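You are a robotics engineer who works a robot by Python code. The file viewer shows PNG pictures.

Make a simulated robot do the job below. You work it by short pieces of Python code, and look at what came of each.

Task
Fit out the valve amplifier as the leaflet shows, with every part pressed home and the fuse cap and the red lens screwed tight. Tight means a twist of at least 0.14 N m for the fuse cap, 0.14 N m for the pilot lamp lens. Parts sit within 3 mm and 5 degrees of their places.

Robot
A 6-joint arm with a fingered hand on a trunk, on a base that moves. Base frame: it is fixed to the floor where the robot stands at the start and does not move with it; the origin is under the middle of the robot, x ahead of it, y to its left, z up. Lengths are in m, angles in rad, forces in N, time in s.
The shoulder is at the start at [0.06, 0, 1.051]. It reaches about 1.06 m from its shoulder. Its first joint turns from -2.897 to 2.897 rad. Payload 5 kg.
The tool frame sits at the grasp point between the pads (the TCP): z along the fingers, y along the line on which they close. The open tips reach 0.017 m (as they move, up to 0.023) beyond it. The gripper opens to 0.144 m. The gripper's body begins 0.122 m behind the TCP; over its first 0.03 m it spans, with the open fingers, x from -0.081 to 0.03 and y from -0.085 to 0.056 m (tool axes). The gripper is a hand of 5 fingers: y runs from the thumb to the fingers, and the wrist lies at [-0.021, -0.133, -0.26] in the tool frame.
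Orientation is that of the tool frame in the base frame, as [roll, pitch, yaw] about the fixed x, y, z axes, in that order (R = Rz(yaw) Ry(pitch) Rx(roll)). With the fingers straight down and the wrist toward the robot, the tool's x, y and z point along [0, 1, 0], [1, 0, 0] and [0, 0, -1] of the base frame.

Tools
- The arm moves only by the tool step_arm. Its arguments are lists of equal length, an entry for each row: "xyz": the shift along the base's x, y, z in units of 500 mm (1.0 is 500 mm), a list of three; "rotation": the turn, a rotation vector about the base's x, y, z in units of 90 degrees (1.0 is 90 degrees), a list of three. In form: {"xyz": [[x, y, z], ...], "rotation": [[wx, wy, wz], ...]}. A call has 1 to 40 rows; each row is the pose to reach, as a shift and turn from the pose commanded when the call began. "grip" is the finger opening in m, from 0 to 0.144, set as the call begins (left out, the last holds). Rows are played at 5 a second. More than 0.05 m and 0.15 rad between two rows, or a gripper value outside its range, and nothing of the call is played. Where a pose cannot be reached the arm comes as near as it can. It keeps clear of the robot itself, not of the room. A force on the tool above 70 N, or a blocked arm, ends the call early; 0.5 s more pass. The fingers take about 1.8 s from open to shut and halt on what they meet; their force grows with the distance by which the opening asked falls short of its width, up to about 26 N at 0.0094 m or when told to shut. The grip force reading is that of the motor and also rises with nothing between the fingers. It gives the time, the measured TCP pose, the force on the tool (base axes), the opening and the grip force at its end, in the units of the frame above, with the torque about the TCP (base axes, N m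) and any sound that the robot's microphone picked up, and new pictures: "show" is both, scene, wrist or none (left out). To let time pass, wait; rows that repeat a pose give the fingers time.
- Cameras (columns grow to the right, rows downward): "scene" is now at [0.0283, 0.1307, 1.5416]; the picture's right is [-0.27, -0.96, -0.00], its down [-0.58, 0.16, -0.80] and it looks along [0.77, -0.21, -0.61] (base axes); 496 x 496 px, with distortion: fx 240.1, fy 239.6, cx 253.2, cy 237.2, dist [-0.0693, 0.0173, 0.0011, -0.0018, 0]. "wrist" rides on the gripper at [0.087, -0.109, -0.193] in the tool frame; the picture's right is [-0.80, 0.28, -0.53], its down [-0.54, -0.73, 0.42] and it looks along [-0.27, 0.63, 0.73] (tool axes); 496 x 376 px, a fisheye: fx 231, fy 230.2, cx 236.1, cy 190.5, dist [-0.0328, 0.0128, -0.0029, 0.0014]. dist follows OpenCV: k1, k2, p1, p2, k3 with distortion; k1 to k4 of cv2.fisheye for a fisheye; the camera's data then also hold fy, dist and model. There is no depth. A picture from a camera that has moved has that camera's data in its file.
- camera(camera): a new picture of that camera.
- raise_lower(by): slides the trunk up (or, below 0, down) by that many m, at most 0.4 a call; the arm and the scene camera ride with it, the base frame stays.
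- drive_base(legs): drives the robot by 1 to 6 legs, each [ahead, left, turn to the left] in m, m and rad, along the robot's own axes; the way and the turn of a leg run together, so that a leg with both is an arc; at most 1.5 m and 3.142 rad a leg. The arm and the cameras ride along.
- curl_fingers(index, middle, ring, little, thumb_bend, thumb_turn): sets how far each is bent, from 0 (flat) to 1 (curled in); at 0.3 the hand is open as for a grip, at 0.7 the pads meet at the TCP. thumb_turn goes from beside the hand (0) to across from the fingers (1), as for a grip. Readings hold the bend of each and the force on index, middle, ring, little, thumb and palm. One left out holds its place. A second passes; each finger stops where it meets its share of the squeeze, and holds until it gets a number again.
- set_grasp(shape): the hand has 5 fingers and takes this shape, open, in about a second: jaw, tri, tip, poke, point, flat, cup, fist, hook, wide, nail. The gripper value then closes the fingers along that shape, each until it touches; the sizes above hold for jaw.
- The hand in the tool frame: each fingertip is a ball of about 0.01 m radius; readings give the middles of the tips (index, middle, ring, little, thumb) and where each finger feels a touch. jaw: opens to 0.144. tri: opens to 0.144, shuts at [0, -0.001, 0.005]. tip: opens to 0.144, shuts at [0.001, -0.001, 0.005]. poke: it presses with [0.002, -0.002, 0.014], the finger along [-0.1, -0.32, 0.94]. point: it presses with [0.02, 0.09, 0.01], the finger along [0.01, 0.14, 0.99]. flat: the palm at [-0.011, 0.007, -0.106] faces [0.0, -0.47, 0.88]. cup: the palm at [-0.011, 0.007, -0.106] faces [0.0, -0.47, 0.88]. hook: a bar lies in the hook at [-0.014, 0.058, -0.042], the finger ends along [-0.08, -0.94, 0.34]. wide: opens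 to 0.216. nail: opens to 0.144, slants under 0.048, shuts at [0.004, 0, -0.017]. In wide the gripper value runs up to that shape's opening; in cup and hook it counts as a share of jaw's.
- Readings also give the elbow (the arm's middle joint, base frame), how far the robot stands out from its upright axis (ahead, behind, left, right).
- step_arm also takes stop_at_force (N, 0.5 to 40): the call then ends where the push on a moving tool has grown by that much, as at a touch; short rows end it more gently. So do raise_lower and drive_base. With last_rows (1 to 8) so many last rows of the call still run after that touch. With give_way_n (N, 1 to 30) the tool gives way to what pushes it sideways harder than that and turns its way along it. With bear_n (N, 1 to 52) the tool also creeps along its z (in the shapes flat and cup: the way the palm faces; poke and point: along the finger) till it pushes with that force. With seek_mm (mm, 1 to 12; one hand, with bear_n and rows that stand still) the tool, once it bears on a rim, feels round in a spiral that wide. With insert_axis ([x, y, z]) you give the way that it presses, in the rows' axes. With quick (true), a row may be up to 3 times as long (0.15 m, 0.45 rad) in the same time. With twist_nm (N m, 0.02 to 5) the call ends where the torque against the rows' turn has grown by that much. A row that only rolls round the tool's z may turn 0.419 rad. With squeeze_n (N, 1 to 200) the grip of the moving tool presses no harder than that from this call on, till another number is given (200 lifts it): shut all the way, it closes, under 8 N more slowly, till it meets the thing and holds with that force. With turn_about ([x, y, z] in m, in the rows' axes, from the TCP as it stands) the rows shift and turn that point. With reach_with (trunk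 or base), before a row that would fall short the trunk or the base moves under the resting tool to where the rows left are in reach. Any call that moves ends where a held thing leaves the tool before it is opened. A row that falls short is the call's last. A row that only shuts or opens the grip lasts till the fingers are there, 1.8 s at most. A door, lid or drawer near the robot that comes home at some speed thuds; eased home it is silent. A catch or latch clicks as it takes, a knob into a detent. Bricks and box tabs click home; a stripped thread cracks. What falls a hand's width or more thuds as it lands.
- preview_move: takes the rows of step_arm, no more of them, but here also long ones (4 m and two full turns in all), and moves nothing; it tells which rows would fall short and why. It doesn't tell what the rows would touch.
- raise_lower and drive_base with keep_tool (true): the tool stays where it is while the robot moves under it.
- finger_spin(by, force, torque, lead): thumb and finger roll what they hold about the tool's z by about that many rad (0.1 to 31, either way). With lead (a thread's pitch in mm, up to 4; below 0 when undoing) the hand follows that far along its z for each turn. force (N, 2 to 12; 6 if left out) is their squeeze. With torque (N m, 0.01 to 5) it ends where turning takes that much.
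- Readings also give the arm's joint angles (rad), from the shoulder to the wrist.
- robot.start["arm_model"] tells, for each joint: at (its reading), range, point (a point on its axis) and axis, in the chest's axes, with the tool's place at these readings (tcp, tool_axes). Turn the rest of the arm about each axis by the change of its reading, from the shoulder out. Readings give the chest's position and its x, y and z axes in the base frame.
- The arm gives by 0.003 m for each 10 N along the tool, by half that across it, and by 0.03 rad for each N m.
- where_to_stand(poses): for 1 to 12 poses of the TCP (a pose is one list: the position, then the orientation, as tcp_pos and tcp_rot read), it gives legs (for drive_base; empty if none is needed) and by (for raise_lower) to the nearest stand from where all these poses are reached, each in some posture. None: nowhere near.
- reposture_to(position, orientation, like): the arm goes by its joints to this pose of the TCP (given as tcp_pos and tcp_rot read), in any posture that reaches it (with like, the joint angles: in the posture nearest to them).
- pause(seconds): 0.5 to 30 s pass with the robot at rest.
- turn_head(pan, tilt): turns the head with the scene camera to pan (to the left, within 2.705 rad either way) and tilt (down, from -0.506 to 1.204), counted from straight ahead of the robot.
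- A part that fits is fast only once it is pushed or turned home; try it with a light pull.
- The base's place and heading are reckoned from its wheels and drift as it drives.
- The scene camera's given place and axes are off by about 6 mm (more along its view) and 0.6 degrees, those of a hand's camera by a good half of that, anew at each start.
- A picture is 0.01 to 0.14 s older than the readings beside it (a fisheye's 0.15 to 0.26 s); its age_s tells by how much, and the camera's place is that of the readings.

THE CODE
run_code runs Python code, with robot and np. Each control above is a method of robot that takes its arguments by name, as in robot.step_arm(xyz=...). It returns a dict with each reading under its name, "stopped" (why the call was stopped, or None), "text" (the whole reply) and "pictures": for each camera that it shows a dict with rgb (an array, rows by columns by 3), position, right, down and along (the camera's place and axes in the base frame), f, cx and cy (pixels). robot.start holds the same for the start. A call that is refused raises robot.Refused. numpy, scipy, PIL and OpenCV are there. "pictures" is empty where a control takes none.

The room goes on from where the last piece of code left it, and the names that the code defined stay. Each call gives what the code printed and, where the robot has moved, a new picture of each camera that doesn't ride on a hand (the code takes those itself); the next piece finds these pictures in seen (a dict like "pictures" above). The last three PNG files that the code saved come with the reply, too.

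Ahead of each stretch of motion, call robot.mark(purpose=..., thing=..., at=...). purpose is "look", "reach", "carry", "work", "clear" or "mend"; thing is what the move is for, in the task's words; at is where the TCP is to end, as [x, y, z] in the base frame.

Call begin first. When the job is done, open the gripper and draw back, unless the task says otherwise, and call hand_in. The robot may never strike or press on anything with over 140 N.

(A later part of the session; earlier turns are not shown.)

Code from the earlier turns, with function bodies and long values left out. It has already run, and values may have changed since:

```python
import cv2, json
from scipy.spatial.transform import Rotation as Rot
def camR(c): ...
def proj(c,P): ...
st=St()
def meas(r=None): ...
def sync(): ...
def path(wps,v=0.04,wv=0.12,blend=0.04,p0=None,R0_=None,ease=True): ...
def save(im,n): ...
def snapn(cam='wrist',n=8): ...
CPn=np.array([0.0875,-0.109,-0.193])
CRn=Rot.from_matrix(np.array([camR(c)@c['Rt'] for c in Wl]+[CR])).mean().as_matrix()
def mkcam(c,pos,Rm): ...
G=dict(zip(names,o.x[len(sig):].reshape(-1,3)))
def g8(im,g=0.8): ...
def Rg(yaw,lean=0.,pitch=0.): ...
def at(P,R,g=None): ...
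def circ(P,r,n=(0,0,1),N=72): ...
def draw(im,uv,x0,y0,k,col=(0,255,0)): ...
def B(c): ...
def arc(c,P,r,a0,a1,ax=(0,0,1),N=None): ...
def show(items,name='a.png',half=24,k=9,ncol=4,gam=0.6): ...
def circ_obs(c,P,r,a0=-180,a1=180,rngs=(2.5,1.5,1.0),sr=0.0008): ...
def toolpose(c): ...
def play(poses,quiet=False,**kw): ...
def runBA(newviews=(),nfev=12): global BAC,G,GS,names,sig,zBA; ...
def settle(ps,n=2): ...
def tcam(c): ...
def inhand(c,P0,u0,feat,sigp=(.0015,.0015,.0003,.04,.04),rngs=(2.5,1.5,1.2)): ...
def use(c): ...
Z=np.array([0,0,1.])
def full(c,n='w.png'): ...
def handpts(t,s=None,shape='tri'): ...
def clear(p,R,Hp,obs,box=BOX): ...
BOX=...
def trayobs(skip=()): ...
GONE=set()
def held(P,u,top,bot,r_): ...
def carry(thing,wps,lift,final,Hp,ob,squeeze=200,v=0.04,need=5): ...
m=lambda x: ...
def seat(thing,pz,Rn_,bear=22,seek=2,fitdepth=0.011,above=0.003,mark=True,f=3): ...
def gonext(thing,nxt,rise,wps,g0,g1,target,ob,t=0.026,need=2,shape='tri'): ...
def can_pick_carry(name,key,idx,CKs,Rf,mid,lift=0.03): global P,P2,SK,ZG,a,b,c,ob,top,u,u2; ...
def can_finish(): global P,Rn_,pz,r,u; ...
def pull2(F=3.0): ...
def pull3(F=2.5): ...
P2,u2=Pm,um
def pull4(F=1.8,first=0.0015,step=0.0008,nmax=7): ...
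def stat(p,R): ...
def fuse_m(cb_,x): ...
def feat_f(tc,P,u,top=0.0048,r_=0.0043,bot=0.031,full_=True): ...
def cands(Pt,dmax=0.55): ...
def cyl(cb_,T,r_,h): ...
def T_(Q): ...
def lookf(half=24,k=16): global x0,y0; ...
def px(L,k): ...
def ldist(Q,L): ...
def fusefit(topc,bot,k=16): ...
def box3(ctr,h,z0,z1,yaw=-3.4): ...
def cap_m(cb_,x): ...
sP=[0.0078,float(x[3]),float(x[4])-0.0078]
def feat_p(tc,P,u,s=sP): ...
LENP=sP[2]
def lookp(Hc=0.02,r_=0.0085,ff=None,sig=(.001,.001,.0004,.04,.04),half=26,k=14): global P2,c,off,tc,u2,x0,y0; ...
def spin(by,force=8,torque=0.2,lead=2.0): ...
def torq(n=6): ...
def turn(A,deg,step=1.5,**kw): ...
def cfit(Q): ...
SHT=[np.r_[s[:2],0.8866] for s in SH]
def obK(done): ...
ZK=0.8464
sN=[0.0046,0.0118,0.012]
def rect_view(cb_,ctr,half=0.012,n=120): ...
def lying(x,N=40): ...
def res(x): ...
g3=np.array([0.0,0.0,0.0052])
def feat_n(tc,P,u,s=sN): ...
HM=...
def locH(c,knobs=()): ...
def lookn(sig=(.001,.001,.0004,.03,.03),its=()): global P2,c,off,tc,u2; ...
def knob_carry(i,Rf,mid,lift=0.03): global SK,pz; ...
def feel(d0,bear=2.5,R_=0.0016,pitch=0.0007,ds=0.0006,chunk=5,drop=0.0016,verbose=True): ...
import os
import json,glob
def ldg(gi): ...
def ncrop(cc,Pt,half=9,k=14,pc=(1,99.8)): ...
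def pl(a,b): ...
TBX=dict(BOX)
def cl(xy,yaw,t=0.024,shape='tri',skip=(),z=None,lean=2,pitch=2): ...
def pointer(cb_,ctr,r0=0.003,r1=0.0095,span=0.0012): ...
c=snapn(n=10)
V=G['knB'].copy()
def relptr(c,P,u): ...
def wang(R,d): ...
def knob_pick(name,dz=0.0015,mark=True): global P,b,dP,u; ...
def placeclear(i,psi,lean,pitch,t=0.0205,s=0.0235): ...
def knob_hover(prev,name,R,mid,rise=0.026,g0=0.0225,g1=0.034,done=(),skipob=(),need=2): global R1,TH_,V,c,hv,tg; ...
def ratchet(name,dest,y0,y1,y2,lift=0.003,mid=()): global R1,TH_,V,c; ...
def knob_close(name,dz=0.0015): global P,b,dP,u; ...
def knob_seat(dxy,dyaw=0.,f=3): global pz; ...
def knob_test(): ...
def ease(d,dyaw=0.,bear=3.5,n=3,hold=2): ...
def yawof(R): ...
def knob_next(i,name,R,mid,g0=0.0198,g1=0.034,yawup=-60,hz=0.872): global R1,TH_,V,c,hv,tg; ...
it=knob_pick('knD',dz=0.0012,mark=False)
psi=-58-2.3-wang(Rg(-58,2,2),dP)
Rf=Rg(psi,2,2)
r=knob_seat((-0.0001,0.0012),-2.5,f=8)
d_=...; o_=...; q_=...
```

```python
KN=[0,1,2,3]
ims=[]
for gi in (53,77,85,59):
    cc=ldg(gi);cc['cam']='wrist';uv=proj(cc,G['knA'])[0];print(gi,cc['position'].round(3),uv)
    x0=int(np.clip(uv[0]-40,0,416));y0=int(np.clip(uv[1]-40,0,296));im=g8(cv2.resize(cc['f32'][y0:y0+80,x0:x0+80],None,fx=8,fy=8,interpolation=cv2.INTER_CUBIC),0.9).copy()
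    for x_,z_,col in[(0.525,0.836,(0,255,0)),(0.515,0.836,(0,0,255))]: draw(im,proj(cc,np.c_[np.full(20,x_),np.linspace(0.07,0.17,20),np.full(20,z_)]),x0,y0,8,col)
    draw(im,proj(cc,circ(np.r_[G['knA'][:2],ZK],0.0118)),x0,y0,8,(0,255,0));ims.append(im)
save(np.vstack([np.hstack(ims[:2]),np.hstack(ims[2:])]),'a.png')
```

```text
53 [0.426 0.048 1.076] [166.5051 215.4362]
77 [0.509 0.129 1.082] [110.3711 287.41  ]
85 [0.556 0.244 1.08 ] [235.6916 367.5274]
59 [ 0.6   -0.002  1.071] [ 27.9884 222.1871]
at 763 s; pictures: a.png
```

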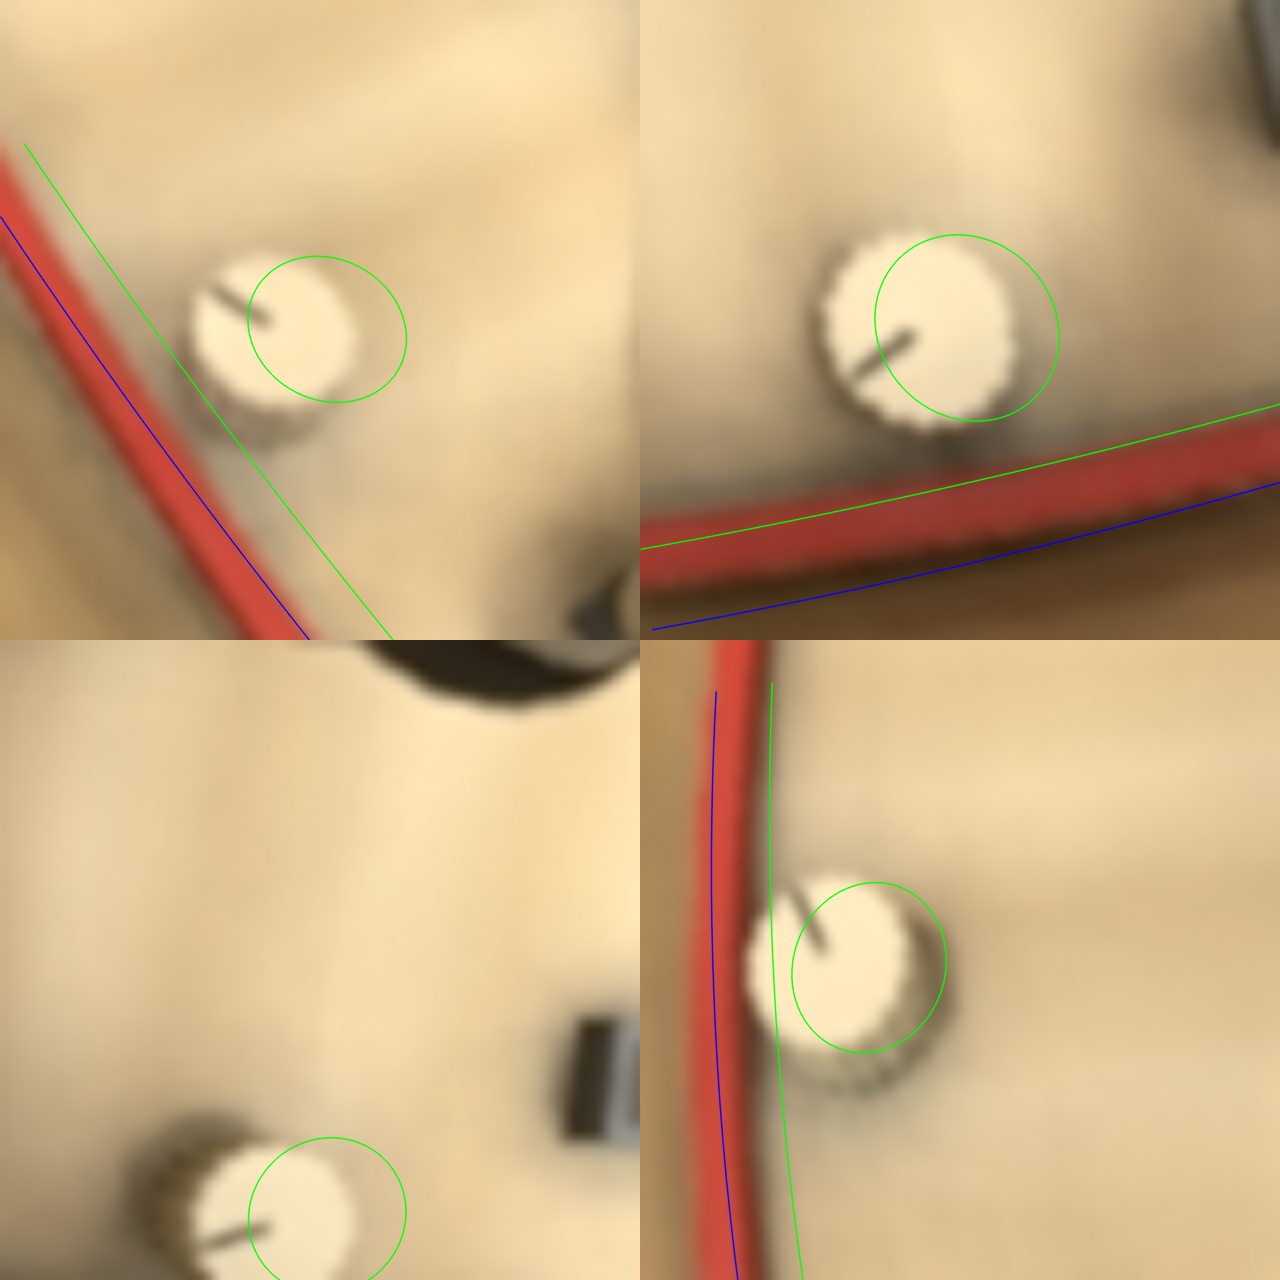

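```python
def ldc(gi):
    cc=ldg(gi);cc['cam']='wrist';R_=camR(cc).T@CRn;p=cc['position']-R_@CPn
    q=mkcam(cc,p+R_@(CPn+zBA[:3]),Rot.from_rotvec(zBA[3:6]).as_matrix()@CRn@R_.T);q['f32']=cc['f32'];q['rgb']=cc['rgb'];return q
for gi in (52,53,76,77,58,59):
    q=ldc(gi);out=[]
    # red band across x at y=0.09..0.145, on the plane z=0.836
    for y_ in(0.085,0.15):
        xs=np.linspace(0.50,0.54,161);uv=proj(q,np.c_[xs,np.full(161,y_),np.full(161,0.836)]).astype(np.float32)
        col=cv2.remap(q['f32'],uv[None,:,0],uv[None,:,1],cv2.INTER_LINEAR)[0];g=col[:,1]/col[:,0];red=g<(g.min()+np.median(g[-20:]))/2
        out.append((round(xs[red].min(),4),round(xs[red].max(),4)))
    # knob top centre
    xs,ys=np.meshgrid(np.linspace(0.52,0.565,91),np.linspace(0.095,0.14,91));uv=proj(q,np.c_[xs.ravel(),ys.ravel(),np.full(xs.size,ZK)]).astype(np.float32).reshape(91,91,2)
    im=cv2.remap(q['f32'],uv[...,0],uv[...,1],cv2.INTER_LINEAR).mean(2);m=im>(np.percentile(im,95)*0.93);m=cv2.morphologyEx(m.astype(np.uint8),cv2.MORPH_CLOSE,np.ones((7,7)));n_,lab=cv2.connectedComponents(m);m=lab==lab[45,45]
    print(gi,q['position'].round(3),out,'knob',xs[m].mean().round(4),ys[m].mean().round(4),np.sqrt(m.sum()*0.0005**2/np.pi).round(4),pointer(q,np.array([xs[m].mean(),ys[m].mean(),ZK])))
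```

```text
52 [0.432 0.048 1.12 ] [(np.float64(0.5122), np.float64(0.5212)), (np.float64(0.516), np.float64(0.5252))] knob 0.5418 0.116 0.0097 (np.float64(111.0), np.float64(112.5), np.float64(-0.2), 0.31)
53 [0.431 0.046 1.077] [(np.float64(0.5115), np.float64(0.5208)), (np.float64(0.5158), np.float64(0.5242))] knob 0.5412 0.116 0.0101 (np.float64(113.0), np.float64(115.0), np.float64(-0.2), 0.38)
76 [0.509 0.126 1.116] [(np.float64(0.5115), np.float64(0.5215)), (np.float64(0.5148), np.float64(0.5252))] knob 0.5461 0.118 0.0078 (np.float64(148.0), np.float64(139.5), np.float64(1.2), 0.16)
77 [0.509 0.124 1.082] [(np.float64(0.5128), np.float64(0.5225)), (np.float64(0.5162), np.float64(0.5262))] knob 0.5441 0.1162 0.0098 (np.float64(122.0), np.float64(113.5), np.float64(1.2), 0.68)
58 [ 0.606 -0.001  1.114] [(np.float64(0.515), np.float64(0.5255)), (np.float64(0.519), np.float64(0.5292))] knob 0.5423 0.1179 0.0236 (np.float64(110.0), np.float64(114.0), np.float64(-0.4), 0.35)
code248:9: RuntimeWarning: invalid value encountered in divide
  col=cv2.remap(q['f32'],uv[None,:,0],uv[None,:,1],cv2.INTER_LINEAR)[0];g=col[:,1]/col[:,0];red=g<(g.min()+np.median(g[-20:]))/2
Traceback (most recent call last):
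  File "code248", line 10, in <module>
    out.append((round(xs[red].min(),4),round(xs[red].max(),4)))
                      ~~~~~~~~~~~^^
ValueError: zero-size array to reduction operation minimum which has no identity
at 763 s; pictures: none, as the robot has not moved
```

```python
TBX['rail']=(np.array([0.49,-0.07,0.82]),np.array([0.5235,0.27,0.834]));G['knA']=np.array([0.5425,0.1165,ZK])
print(cl(G['knA'],63,t=0.0275,skip=('knA',),z=0.8433))
it=knob_next(3,'knA',Rg(63,2,2),[(np.array([0.803,-0.2,0.95]),Rg(-58,2,2)),(np.array([0.775,-0.02,0.94]),Rg(-40,2,2)),(np.array([0.69,0.09,0.92]),Rg(5,2,2)),(np.array([0.59,0.118,0.905]),Rg(48,2,2))],g1=0.031,yawup=-56)
show([it],half=30,k=10);full(c);cA_=c
```

```text
(np.float64(1.0), 'rail')
up [np.float64(7.2), np.float64(7.3), np.float64(7.9), np.float64(10.7), np.float64(13.7)]
way (np.float64(11.2), 'pre3', 0)
n=34 leaf 0.026 wall 0.137 shelf 0.151 ikerr 0.0000 dqmax 0.48 qend [-0.39  0.08  0.    2.3   0.97  0.58 -1.79] ['every row is in reach']
[0.4, 0.0, 0.4] [0.1, 0.1, 0.1, 0.0, 0.0, 0.1] None
stopped: None | time_s=771.0 tcp_pos=[0.5419, 0.1177, 0.8787] tcp_rot=[3.107, -0.032, 2.667] force=[0.2, 0.5, -0.2] mean force=[0.45, 0.0, -0.33] wrist_torque=[0.02, -0.01, 0.0] width=0.0299 gripper_force=0.1 finger forces=[0.0, 0.1, 0.1, 0.1, 0.0, 0.1]
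heard [None, None]
knA [0.5435 0.1169 0.8464] [0.5425 0.1165 0.8464] 0.01179603029238306
pointer (np.float64(109.0), np.float64(109.0), np.float64(0.0), 0.28)
at 771 s; pictures: scene, a.png, w.png
```

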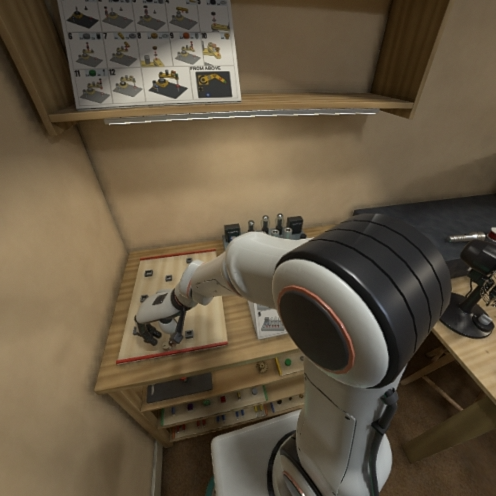

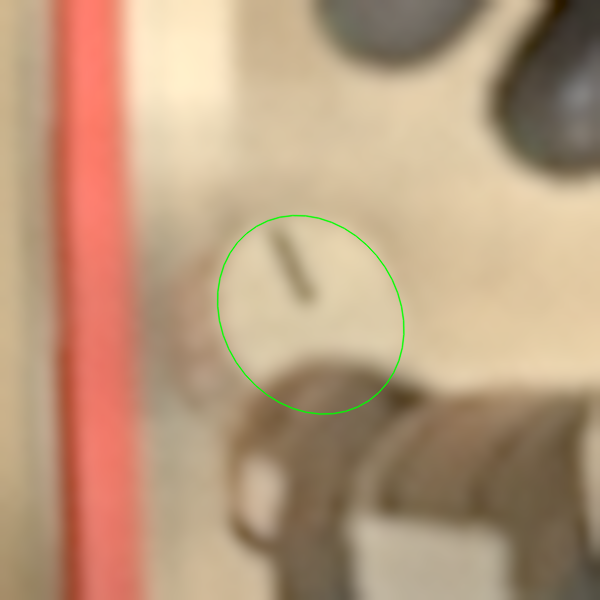

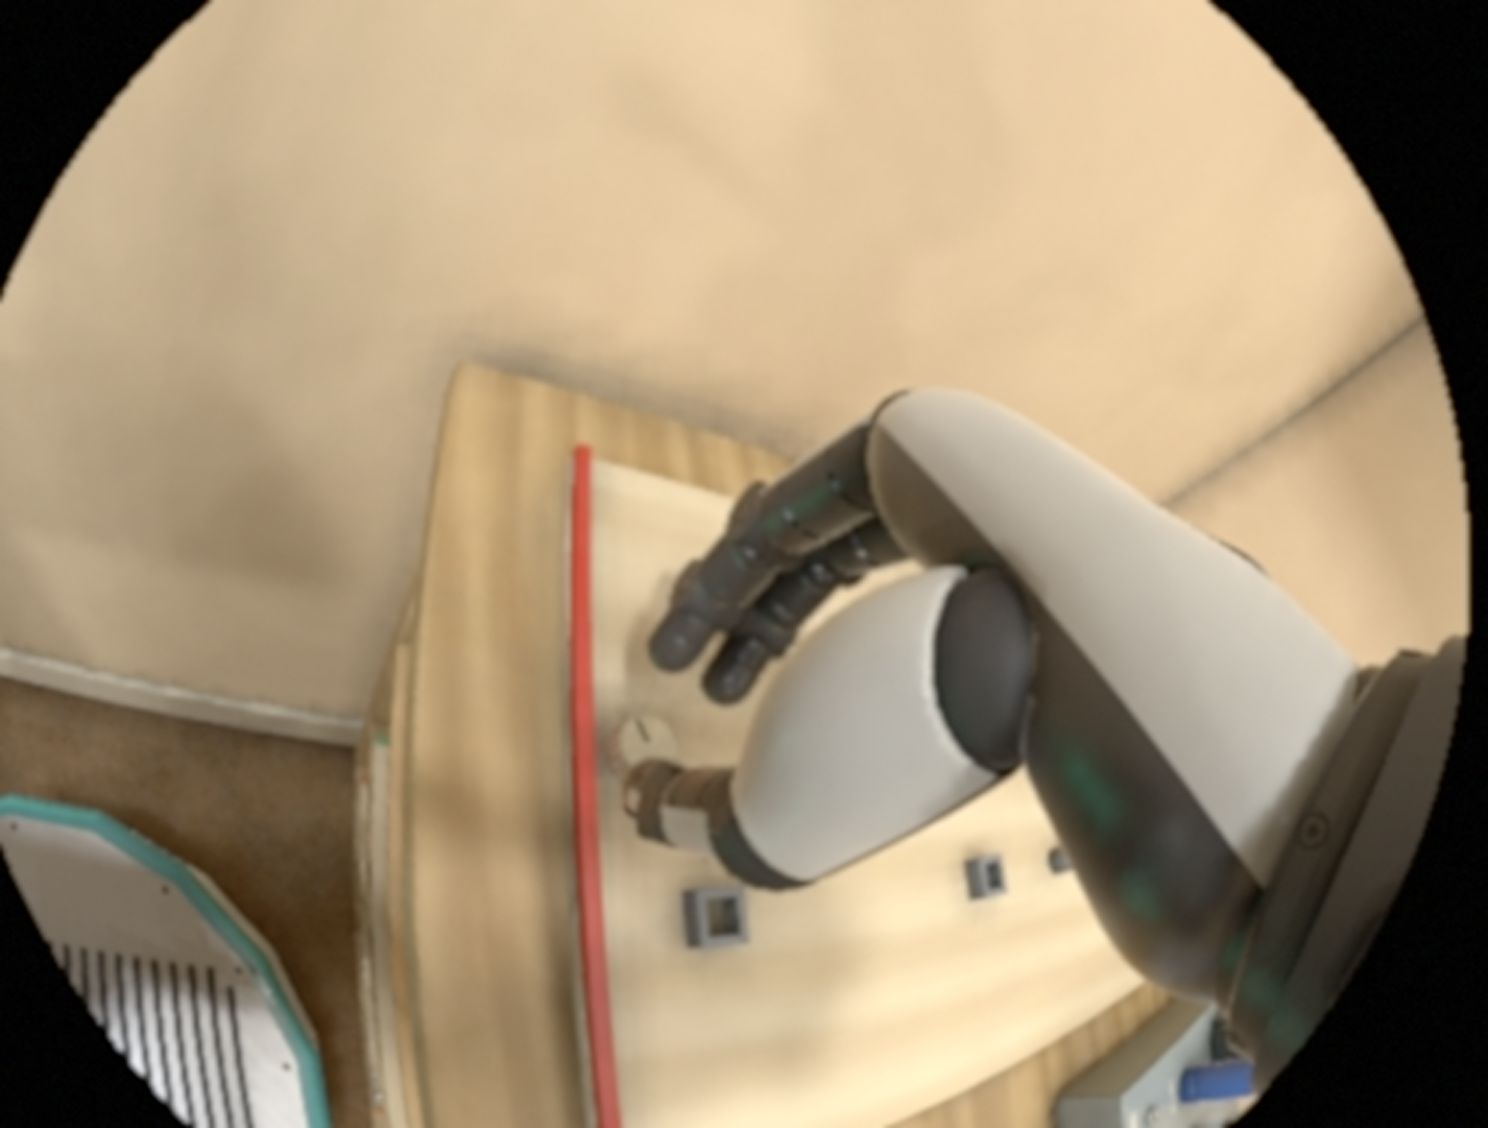

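```python
R1=Rg(60,2,2);print(cl(V,60,t=0.027,skip=('knA',),z=0.8433))
it=knob_pick('knA',dz=0.0015,mark=False)
psi=-58-2.3-wang(Rg(-58,2,2),dP)-1;print(psi);assert -60<psi<-45
Rf=Rg(psi,2,2)
r=knob_carry(4,Rf,[(np.array([0.6,0.115,0.9]),Rg(44,2,2)),(np.array([0.69,0.085,0.92]),Rg(3,2,2)),(np.array([0.775,-0.02,0.935]),Rg(-40,2,2)),(np.array([0.803,-0.18,0.945]),Rg(-56,2,2)),(np.array([0.802,-0.335,0.945]),Rg(-54,2,2))],lift=0.024)
lookn(sig=(.001,.001,.0004,.012,.012),its=[it]);d_,q_,o_=relptr(c,P2,u2);print('pointer',wang(st.R,d_),q_,o_)
```

```text
(np.float64(1.0), 'rail')
[0.5422, 0.1138, 0.8545] [0.5435 0.1166 0.8485] [-0.8, -1.3, 19.8] [0.0, 0.0, 0.0, 0.0, 20.1, 0.0]
stopped: None | time_s=773.7 tcp_pos=[0.5417, 0.1151, 0.8548] tcp_rot=[3.12, -0.038, 2.613] force=[-3.2, -5.6, 21.6] mean force=[-2.17, -4.03, 21.43] wrist_torque=[-0.57, 0.43, 0.0] width=0.0146 gripper_force=3.5 finger forces=[1.0, 1.2, 0.0, 0.0, 22.9, 0.0]
    touch : [[0.0085, 0.0082, 0.0081], [-0.0065, 0.0075, 0.0092], None, None, [0.0048, -0.0272, 0.0172]]
[[0.0135, 0.0158, 0.0057], [-0.0135, 0.013, 0.0054], [-0.0349, -0.0098, -0.0832], [-0.0506, -0.0105, -0.0939], [0.0008, -0.0242, 0.0034]]
P0 [-0.0004  0.002   0.0128] P [-0.0015  0.0017  0.0128] [ 0.0374  0.022  -0.9991]
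pointer 22.2 0.03 1.0 at place yaw -58: -95.6
34.3
Traceback (most recent call last):
  File "code250", line 3, in <module>
    psi=-58-2.3-wang(Rg(-58,2,2),dP)-1;print(psi);assert -60<psi<-45
                                                         ^^^^^^^^^^^
AssertionError
at 774 s; pictures: scene
```

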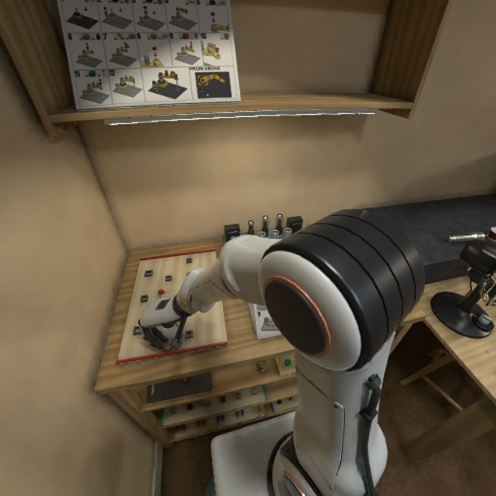

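```python
GONE.discard('knA')
c=snapn(n=10);use(c);tc=tcam(c)
print(st.p,meas()[0],'thumb touch',meas()[0]+meas()[1]@np.array([0.0048,-0.0272,0.0172]),'thumb ball',meas()[0]+meas()[1]@np.array([0.0008,-0.0242,0.0034]))
Pq,uq,e,it=inhand(c,np.array([0,-0.002,0.0128]),st.R.T@Z,lambda tc,P,u:[arc(tc,P+sN[0]*u,sN[1],-300,60,u),arc(tc,P-sN[2]*u,sN[1],-70,5,u)],sigp=(.003,.003,.001,.1,.1),rngs=(4,3,2,1))
print(Pq,uq,e,st.p+st.R@(Pq-sN[2]*uq),st.R@uq)
show([it,(tc,np.array([0,0,0.01]),[])],half=40,k=8,ncol=3,gam=1.0)
```

```text
[0.5424 0.1148 0.8546] [0.5417 0.1151 0.8548] thumb touch [0.5234 0.0947 0.8372] thumb ball [0.5287 0.0947 0.8509]
[ 0.0018 -0.0024  0.013 ] [ 0.1282  0.1369 -0.9823] [0.0003 0.0004 0.0008 0.0191 0.0155] [0.5396 0.1124 0.8297] [-0.0207  0.1454  0.9892]
at 774 s; pictures: a.png
```

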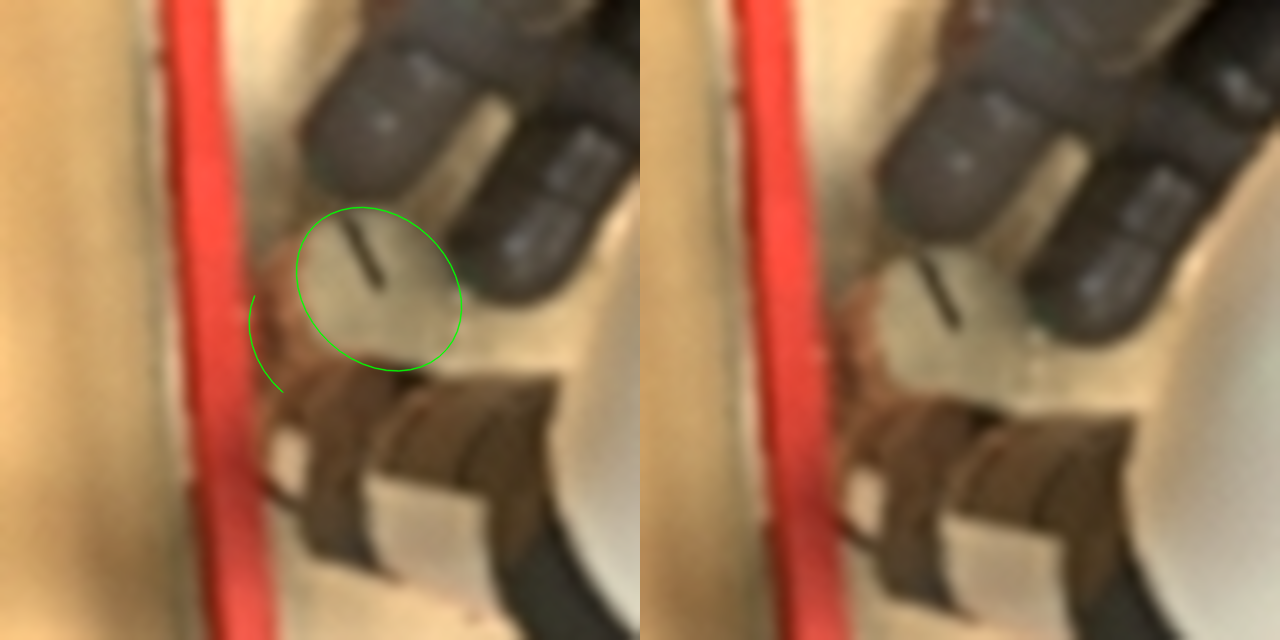

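```python
robot.mark(purpose='mend',thing='knob',at=[0.542,0.115,0.8485])
sync();p_=st.p.copy();R_=st.R.copy();Rn_=Rg(67,2,2)
ps=[(p_+[0,0,0.003],R_),(p_+[0,0,0.007],R_)]+settle(path([(p_+[0.001,0.001,0.0115],Rn_)],p0=p_+[0,0,0.007],R0_=R_,v=0.004,wv=0.06),2)
r=play(ps,grip=0.028);print(r['fingertips'])
c=snapn(n=10);use(c);V=np.array([0.541,0.114,ZK]);uv,rr,it=circ_obs(c,V,0.0118,a0=-270,a1=20);print(it[1],rr);V[:2]=it[1][:2];pt=pointer(B(c),V);print('pointer',pt,st.p)
cb=B(c)
for y_ in(0.085,0.095,0.105):
    xs=np.linspace(0.50,0.535,141);uv=proj(cb,np.c_[xs,np.full(141,y_),np.full(141,0.837)]).astype(np.float32)
    col=cv2.remap(c['f32'],uv[None,:,0],uv[None,:,1],cv2.INTER_LINEAR)[0];g=col[:,1]/col[:,0];red=g<(g.min()+0.75)/2;print(y_,xs[red].min(),xs[red].max())
show([it],half=40,k=10,gam=1.0)
```

```text
stopped: None | time_s=776.2 tcp_pos=[0.5445, 0.1173, 0.86] tcp_rot=[3.092, -0.034, 2.743] force=[-0.4, -1.0, -0.5] mean force=[-0.02, -0.09, -0.05] wrist_torque=[0.0, 0.03, 0.01] width=0.0284 gripper_force=0.1 finger forces=[0.1, 0.0, 0.0, 0.1, 0.1, 0.0]
[[0.0129, 0.0237, 0.005], [-0.0125, 0.0239, 0.0047], [-0.0353, -0.0107, -0.0786], [-0.0513, -0.0115, -0.0884], [0.0011, -0.0269, 0.0036]]
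[0.5397 0.1152 0.8464] 0.011898092958032992
pointer (np.float64(106.0), np.float64(110.5), np.float64(-0.6), 0.39) [0.5448 0.1177 0.8598]
0.085 0.51375 0.5225
0.095 0.5145 0.5235000000000001
0.105 0.515 0.52375
at 776 s; pictures: scene, a.png
```

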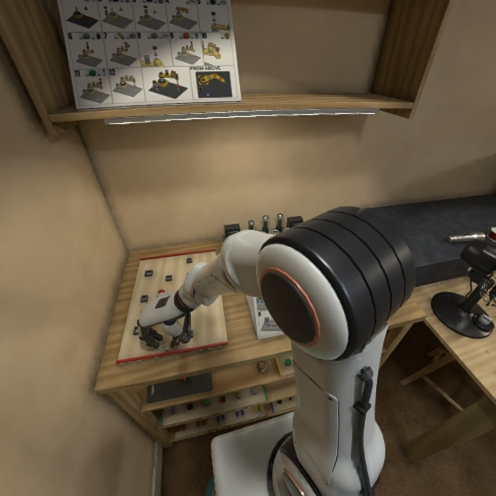

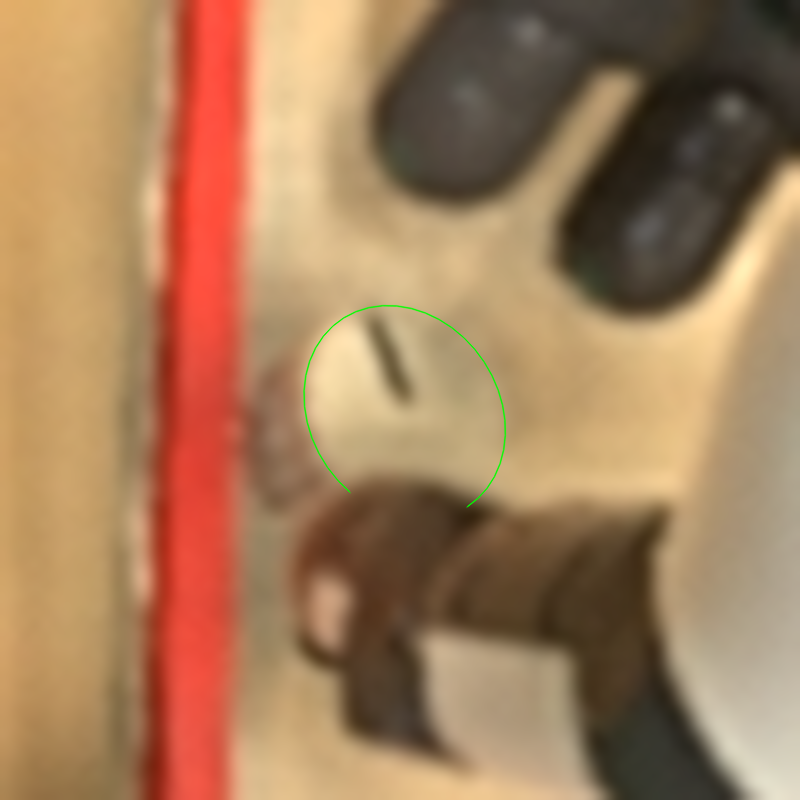

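```python
print(st.r['time_s'], st.r['tcp_pos'], st.r['width'], len(st.log), KN, V)
r0=robot.camera(camera='wrist');print([k for k in r0 if k!='pictures'][:12]);print(r0['text'][:300])
Vc=np.array([0.5400,0.1152,ZK])
for yaw in(60,63,66,69):
    for sx,sy in[(0,0),(0,0.002),(-0.002,0.002),(-0.003,0.002),(-0.004,0.002)]:
        R_=Rg(yaw,2,2);p_=at([Vc[0],Vc[1],ZK-sN[0]+0.0015],R_,g3)[0]+R_@np.array([sx,sy,0])
        tips=np.array([[0.0129,0.0237,0.005],[-0.0125,0.0239,0.0047],[0.0011,-0.0269,0.0036]]);W=p_+tips@R_.T
        gaps=np.linalg.norm(W[:,:2]-Vc[:2],axis=1)-0.0118-np.array([.009,.009,.0105])
        nail=p_+R_@np.array([0.0051,-0.030,0.0172]);print(yaw,sx,sy,'gaps',(gaps*1e3).round(1),'nail-rail',round((nail[0]-0.5233)*1e3,1),'ball',round((np.hypot(W[2,0]-0.5233,W[2,2]-0.837)-0.0105)*1e3,1))
```

```text
776.2 [0.5445, 0.1173, 0.86] 0.0284 245 [0, 1, 2, 3] [0.5397 0.1152 0.8464]
['stopped', 'text', 'taken']
taken
60 0 0 gaps [6.1 6.2 4.7] nail-rail -2.9 ball -3.1
60 0 0.002 gaps [7.9 7.9 2.7] nail-rail -1.9 ball -2.7
60 -0.002 0.002 gaps [7.1 8.9 2.7] nail-rail -0.2 ball -1.9
60 -0.003 0.002 gaps [6.7 9.4 2.7] nail-rail 0.7 ball -1.4
60 -0.004 0.002 gaps [6.4 9.9 2.8] nail-rail 1.6 ball -0.8
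63 0 0 gaps [6.1 6.2 4.7] nail-rail -1.7 ball -2.7
63 0 0.002 gaps [7.9 7.9 2.7] nail-rail -0.8 ball -2.2
63 -0.002 0.002 gaps [7.1 8.9 2.7] nail-rail 1.0 ball -1.1
63 -0.003 0.002 gaps [6.7 9.4 2.7] nail-rail 1.9 ball -0.6
63 -0.004 0.002 gaps [6.4 9.9 2.8] nail-rail 2.8 ball 0.1
66 0 0 gaps [6.1 6.2 4.7] nail-rail -0.4 ball -2.0
66 0 0.002 gaps [7.9 7.9 2.7] nail-rail 0.4 ball -1.5
66 -0.002 0.002 gaps [7.1 8.9 2.7] nail-rail 2.2 ball -0.3
66 -0.003 0.002 gaps [6.7 9.4 2.7] nail-rail 3.2 ball 0.3
66 -0.004 0.002 gaps [6.4 9.9 2.8] nail-rail 4.1 ball 1.0
69 0 0 gaps [6.1 6.2 4.7] nail-rail 0.9 ball -1.3
69 0 0.002 gaps [7.9 7.9 2.7] nail-rail 1.6 ball -0.7
69 -0.002 0.002 gaps [7.1 8.9 2.7] nail-rail 3.5 ball 0.6
69 -0.003 0.002 gaps [6.7 9.4 2.7] nail-rail 4.4 ball 1.3
69 -0.004 0.002 gaps [6.4 9.9 2.8] nail-rail 5.4 ball 2.1
at 776 s; pictures: none, as the robot has not moved
```

```python
V=Vc.copy();R1=Rg(66,2,2);sh=np.array([-0.0038,0.0018,0])
p_=at([V[0],V[1],ZK-sN[0]+0.0018],R1,g3)[0]+R1@sh
robot.mark(purpose='reach',thing='knob',at=list(map(float,p_)))
ps=settle(path([(p_+[0,0,0.008],R1),(p_,R1)],v=0.004,blend=0.002,ease=False),2)
r=play(ps,stop_at_force=3);print(p_,r['fingertips'],r.get('touch'))
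if meas()[0][2]<p_[2]+0.0015:
    r=play([(st.p,st.R)]*2,grip=0.0,squeeze_n=4);print(r['fingertips'])
b=snapn(n=10);pg,Rg_=toolpose(b);P0=Rg_.T@(np.array([V[0],V[1],ZK-sN[0]])-pg);u0=Rg_.T@Z
P,u,e,it=inhand(b,np.array([P0[0]*0.6,0.0005,P0[2]]),u0,lambda tc,P,u:[arc(tc,P+sN[0]*u,sN[1],-270,20,u)],sigp=(.002,.002,.0002,.003,.003),rngs=(3.5,2.5,1.5,1.2));print('P0',P0,'P',P,u)
use(b);dP,q_,o_=relptr(b,P,u);print('pointer',wang(st.R,dP),q_,o_,'place yaw wanted:',round(-58-2.3-wang(Rg(-58,2,2),dP),1))
show([it],half=30,k=12,gam=1.0)
```

```text
stopped: None | time_s=777.6 tcp_pos=[0.5448, 0.1145, 0.8482] tcp_rot=[3.103, -0.033, 2.726] force=[-0.4, -0.2, 0.5] mean force=[0.07, 0.15, -0.17] wrist_torque=[0.02, -0.05, -0.01] width=0.0284 gripper_force=0.0 finger forces=[0.0, 0.0, 0.0, 0.1, 0.0, 0.0]
[0.5443 0.1151 0.8487] [[0.0129, 0.0237, 0.005], [-0.0125, 0.0239, 0.0047], [-0.0353, -0.0107, -0.0786], [-0.0513, -0.0115, -0.0884], [-0.0009, -0.0253, 0.0038]] None
stopped: None | time_s=778.9 tcp_pos=[0.5451, 0.1142, 0.8477] tcp_rot=[3.1, -0.034, 2.725] force=[-0.8, -0.8, 1.1] mean force=[0.02, -0.11, 0.78] wrist_torque=[0.03, -0.01, -0.03] width=0.0149 gripper_force=3.1 finger forces=[2.8, 0.9, 0.1, 0.0, 3.8, 0.0]
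    touch : [[0.0093, 0.0135, 0.0049], [-0.0048, 0.0098, 0.0051], None, None, [0.0019, -0.0092, 0.0048]]
[[0.013, 0.0204, 0.0061], [-0.012, 0.0159, 0.0048], [-0.0345, -0.01, -0.0842], [-0.0511, -0.0106, -0.0927], [0.0003, -0.0207, 0.0051]]
P0 [ 0.0041 -0.0016  0.0056] P [0.0045 0.0011 0.0056] [ 0.0352  0.0401 -0.9986]
pointer 110.8 0.39 -0.2 place yaw wanted: -47.0
at 779 s; pictures: scene, a.png
```

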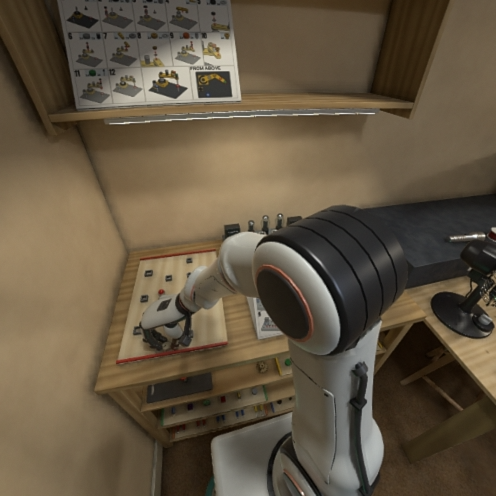

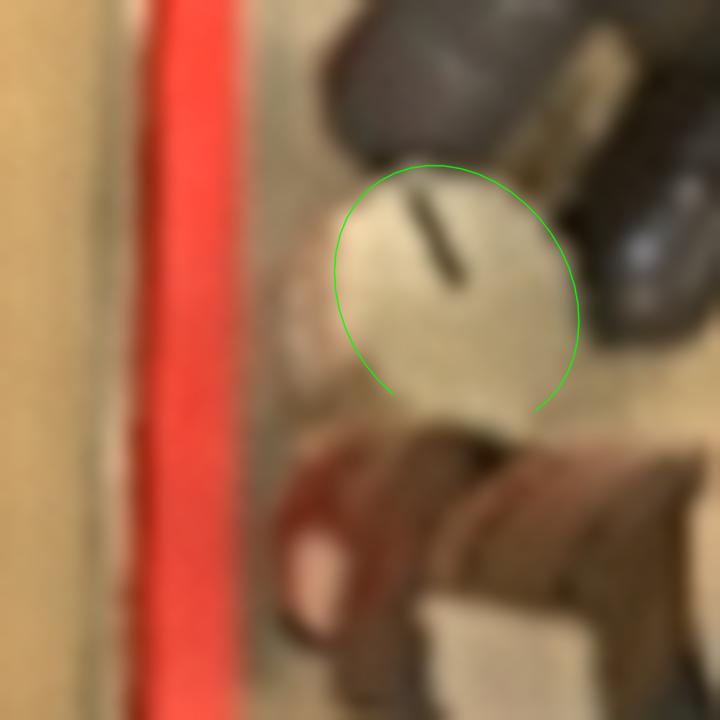

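```python
GONE.add('knA');Rf=Rg(-48,2,2);i=4
SK=SHT[i].copy();pz=SK-Rf@(P-sN[2]*u);o=obK(list(range(i)));o.pop('s4');o.update(trayobs());print(stat(pz-[0,0,0.011],Rf),clear(pz-[0,0,0.011],Rf,handpts(0.022,0.024),o,BOX))
Hp=np.r_[handpts(0.0195,0.022),held(P,u,0.012,0.003,0.012)]
mid=[(np.array([0.6,0.115,0.9]),Rg(48,2,2)),(np.array([0.69,0.085,0.92]),Rg(4,2,2)),(np.array([0.775,-0.02,0.935]),Rg(-40,2,2)),(np.array([0.803,-0.18,0.945]),Rg(-56,2,2)),(np.array([0.803,-0.335,0.945]),Rg(-54,2,2))]
r=carry('knob',mid+[(pz+[-0.004,0.008,0.03],Rf),(pz+[0,0,0.015],Rf),(pz+[0,0,0.003],Rf)],0.024,pz-[0,0,0.011],Hp,o,squeeze=16)
lookn(sig=(.0015,.001,.0004,.012,.012));d_,q_,o_=relptr(c,P2,u2);print('pointer',wang(st.R,d_),q_,o_)
```

```text
(16, 164, np.float64(0.0), array([-0.88,  0.56,  1.01])) (np.float64(0.009815528614538188), 'fcap')
clearance (np.float64(13.9), 'pre3', 30)
n=33 leaf 0.027 wall 0.140 shelf 0.156 ikerr 0.0000 dqmax 0.51 qend [ 0.28  0.47  0.    1.66 -0.86  0.58  0.97] ['every row is in reach']
stopped: None | time_s=786.5 tcp_pos=[0.8139, -0.4048, 0.9095] tcp_rot=[3.113, -0.034, 0.727] force=[-0.1, -0.3, -0.7] mean force=[0.08, -0.03, -0.52] wrist_torque=[0.01, 0.0, -0.01] width=0.0121 gripper_force=16.0 finger forces=[14.2, 5.7, 0.0, 0.0, 15.9, 0.0]
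    touch : [[0.0084, 0.0146, 0.006], [-0.0071, 0.0089, 0.0068], None, None, [0.0015, -0.0096, 0.0046]]
[[0.0121, 0.0199, 0.0062], [-0.0126, 0.0127, 0.005], [-0.0361, -0.0062, -0.0923], [-0.0534, -0.0066, -0.0996], [-0.0001, -0.0179, 0.0036]]
locH 27 res 0.31 1.32 [-0.0001 -0.0007 -0.0006 -0.0008  0.0004 -0.0009]
[0.0048 0.0009 0.0054] [ 0.0469  0.0305 -0.9984] [0.0002 0.0002 0.0004 0.0096 0.0093]
off [ 0.3  1.1 -4.7] [0.01   0.0084 0.9999] [ 0.8136 -0.4056  0.9086] [ 0.8139 -0.4048  0.9095]
pointer -2.2 0.4 -0.6
at 787 s; pictures: scene, a.png
```

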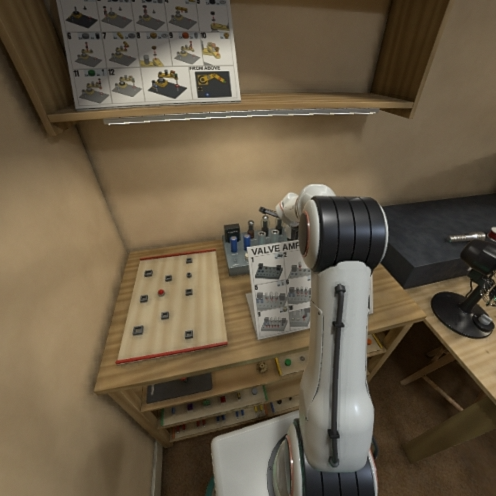

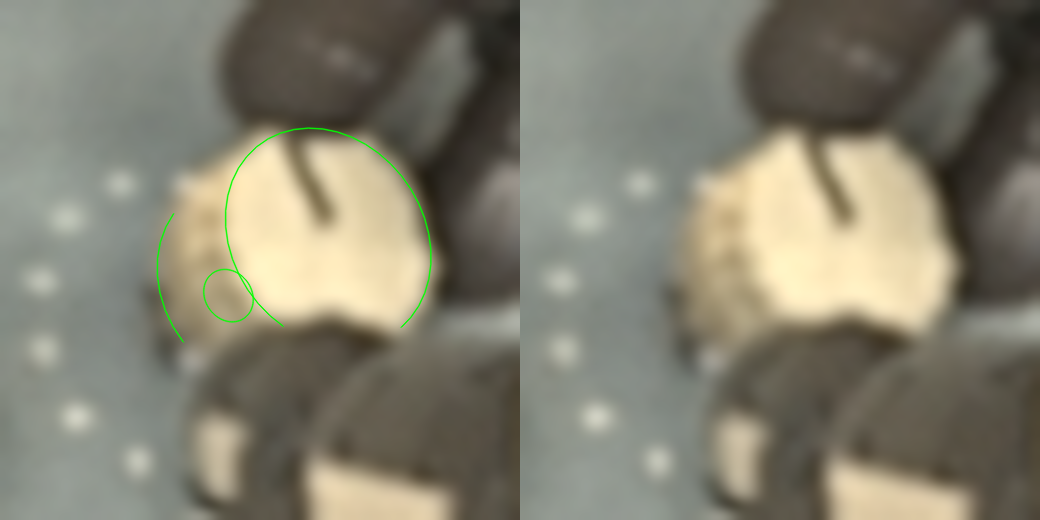

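```python
r=knob_seat((0.0003,0.0007),0.0,f=6)
if r.get('heard')=='snap': print(pull4(F=1.2,first=0.0012 if r['force'][2]<3 else 0.003,step=0.0008,nmax=6))
else: lookn(sig=(.0015,.001,.0004,.012,.012));d_,q_,o_=relptr(c,P2,u2);print('pointer',wang(st.R,d_),q_,o_)
```

```text
stopped: stopped in row 12: the force on the tool changed by as much as was asked; the commanded pose now lies on the row's line, as far along as the tool got | time_s=789.5 tcp_pos=[0.8136, -0.4031, 0.8955] tcp_rot=[3.113, -0.034, 0.727] force=[0.0, 0.1, 0.5] wrist_torque=[-0.02, -0.06, 0.02] width=0.0122 gripper_force=16.3 finger forces=[14.2, 5.2, 0.1, 0.0, 16.0, 0.0]
    touch : [[0.0088, 0.0122, 0.0055], [-0.0067, 0.0095, 0.0065], None, None, [0.001, -0.01, 0.005]]
    heard : snap
depth mm 8.3 side [-0.3  1.8]
meas-target [-0.6  1.  -9.3]
 pull 0.3 [0.37, 1.83, 0.49] [1.5, 2.2, -0.2] None
 pull 0.5 [1.23, 2.73, -1.87] [1.7, 2.8, -1.9] None
True
at 791 s; pictures: scene
```

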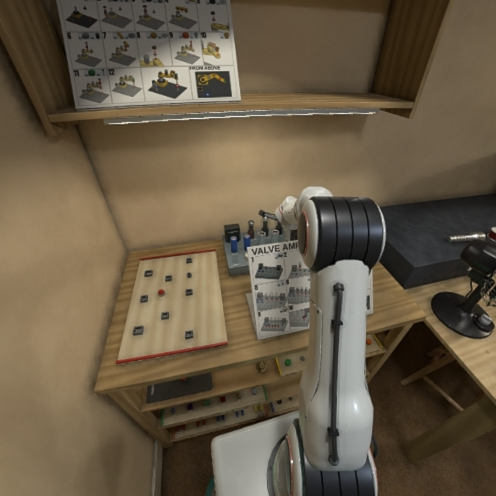

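```python
KN=[0,1,2,3,4]
fs=sorted(glob.glob('pics/*_wrist.json'),key=lambda f:int(os.path.basename(f).split('_')[0]));groups=[]
for f in fs:
    j=json.load(open(f));key=tuple(np.round(j['position'],4))+tuple(np.round(j['along'],3))
    if groups and groups[-1][0]==key: groups[-1][1].append(f)
    else: groups.append((key,[f],j))
def views(Pt,dmax=0.3,nmin=8):
    out=[]
    for gi,(key,fl,j) in enumerate(groups):
        if len(fl)<nmin: continue
        cc={k:(np.array(v) if isinstance(v,list) else v) for k,v in j.items()};uv=proj(cc,Pt)[0];d=cc['position']-Pt;n=np.linalg.norm(d)
        if 25<uv[0]<470 and 20<uv[1]<356 and np.hypot(uv[0]-236,uv[1]-190)<225 and cv2.pointPolygonTest(HM,(float(uv[0]*3+1),float(uv[1]*3+1)),True)<-40 and n<dmax:
            out.append((gi,round(n,3),round(np.degrees(np.arccos(d[2]/n))),round(np.degrees(np.arctan2(d[1],d[0])))))
    return out
print(G['lensR'],G['pilot']);vl=views(G['lensR'],0.3);vp=views(G['pilot'],0.36);print(vl);print(vp)
print(sP,LENP)
```

```text
[0.7649 0.1388 0.8339] [ 0.8119 -0.464   0.8801]
[(13, np.float64(0.282), 31, 177), (14, np.float64(0.282), 31, 177), (20, np.float64(0.265), 3, -108), (21, np.float64(0.265), 3, -108), (41, np.float64(0.266), 21, -132), (42, np.float64(0.265), 21, -132), (46, np.float64(0.278), 31, -86), (47, np.float64(0.278), 31, -86), (71, np.float64(0.287), 31, -174), (72, np.float64(0.29), 31, -174), (92, np.float64(0.271), 22, 18), (93, np.float64(0.248), 25, 15), (94, np.float64(0.248), 25, 16), (99, np.float64(0.258), 18, 155), (100, np.float64(0.226), 20, 157), (101, np.float64(0.226), 20, 157), (118, np.float64(0.245), 22, -119), (120, np.float64(0.241), 7, -59), (131, np.float64(0.19), 38, 15), (132, np.float64(0.166), 43, 17), (133, np.float64(0.248), 26, -132), (134, np.float64(0.248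), 26, -131), (135, np.float64(0.236), 7, -57), (136, np.float64(0.207), 8, -55), (145, np.float64(0.214), 12, 8), (146, np.float64(0.212), 12, 8), (147, np.float64(0.212), 12, 8), (157, np.float64(0.293), 37, 41), (158, np.float64(0.272), 41, 40), (163, np.float64(0.269), 28, 155)]
[(31, np.float64(0.346), 36, 70)]
[0.0078, 0.012788036798806832, 0.01752481648347682] 0.01752481648347682
at 791 s; pictures: none, as the robot has not moved
```

```python
def views2(Pt,dmax,m=-12,nmin=6):
    out=[]
    for gi,(key,fl,j) in enumerate(groups):
        if len(fl)<nmin: continue
        cc={k:(np.array(v) if isinstance(v,list) else v) for k,v in j.items()};uv=proj(cc,Pt)[0];d=cc['position']-Pt;n=np.linalg.norm(d)
        if 25<uv[0]<470 and 20<uv[1]<356 and np.hypot(uv[0]-236,uv[1]-190)<225 and cv2.pointPolygonTest(HM,(float(uv[0]*3+1),float(uv[1]*3+1)),True)<m and n<dmax:
            out.append((gi,float(round(n,3)),round(np.degrees(np.arccos(d[2]/n))),round(np.degrees(np.arctan2(d[1],d[0])))))
    return out
vp=views2(G['pilot'],0.55);print(vp)
LC={gi:ldc(gi) for gi in(132,131,100,136,145,93,158,46)}
ims=[ncrop(LC[gi],G['lensR']+[0,0,0.005],half=24,k=8,pc=(0.5,99.8)) for gi in LC]
save(np.vstack([np.hstack(ims[:4]),np.hstack(ims[4:])]),'a.png')
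sel=[v_[0] for v_ in sorted(vp,key=lambda t:t[1])[:12]];print(sel)
PC={gi:ldc(gi) for gi in sel};ims=[ncrop(PC[gi],G['pilot'],half=16,k=11,pc=(0.5,99.8)) for gi in sel]
while len(ims)%4: ims.append(ims[0]*0)
save(np.vstack([np.hstack(ims[i:i+4]) for i in range(0,len(ims),4)]),'b.png')
```

```text
[(15, 0.441, 53, 75), (16, 0.429, 54, 74), (17, 0.426, 55, 74), (18, 0.417, 55, 75), (22, 0.39, 44, 73), (23, 0.385, 45, 74), (24, 0.384, 46, 74), (25, 0.386, 46, 74), (26, 0.386, 45, 74), (27, 0.378, 46, 74), (31, 0.346, 36, 70), (36, 0.507, 57, 69), (37, 0.5, 58, 69), (38, 0.494, 57, 67), (39, 0.485, 58, 66), (43, 0.456, 55, 87), (44, 0.45, 56, 85), (87, 0.379, 33, 80)]
Traceback (most recent call last):
  File "code258", line 12, in <module>
    save(np.vstack([np.hstack(ims[:4]),np.hstack(ims[4:])]),'a.png')
                                       ~~~~~~~~~^^^^^^^^^
ValueError: all the input array dimensions except for the concatenation axis must match exactly, but along dimension 0, the array at index 0 has size 384 and the array at index 1 has size 368
at 791 s; pictures: none, as the robot has not moved
```

```python
def ncrop(cc,Pt,half=9,k=14,pc=(1,99.8),lines=()):
    uv=proj(cc,Pt)[0];x0,y0=int(uv[0]-half),int(uv[1]-half);F=np.pad(cc['f32'],((40,40),(40,40),(0,0)),mode='edge')
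    im=cv2.resize(F[y0+40:y0+40+2*half,x0+40:x0+40+2*half],None,fx=k,fy=k,interpolation=cv2.INTER_LANCZOS4);lo,hi=np.percentile(im,pc);im=(np.clip((im-lo)/(hi-lo),0,1)*255).astype(np.uint8).copy()
    for L in lines: draw(im,proj(cc,L),x0,y0,k,(0,255,0))
    return im
ims=[ncrop(LC[gi],G['lensR']+[0,0,0.005],half=24,k=8,pc=(0.5,99.8)) for gi in LC]
save(np.vstack([np.hstack(ims[:4]),np.hstack(ims[4:])]),'a.png')
sel=[31,27,87,23,22,18,44,39]
PC={gi:ldc(gi) for gi in sel};ims=[ncrop(PC[gi],G['pilot'],half=12,k=16,pc=(0.5,99.8)) for gi in sel]
save(np.vstack([np.hstack(ims[i:i+4]) for i in range(0,len(ims),4)]),'b.png')
```

```text
at 791 s; pictures: a.png, b.png
```

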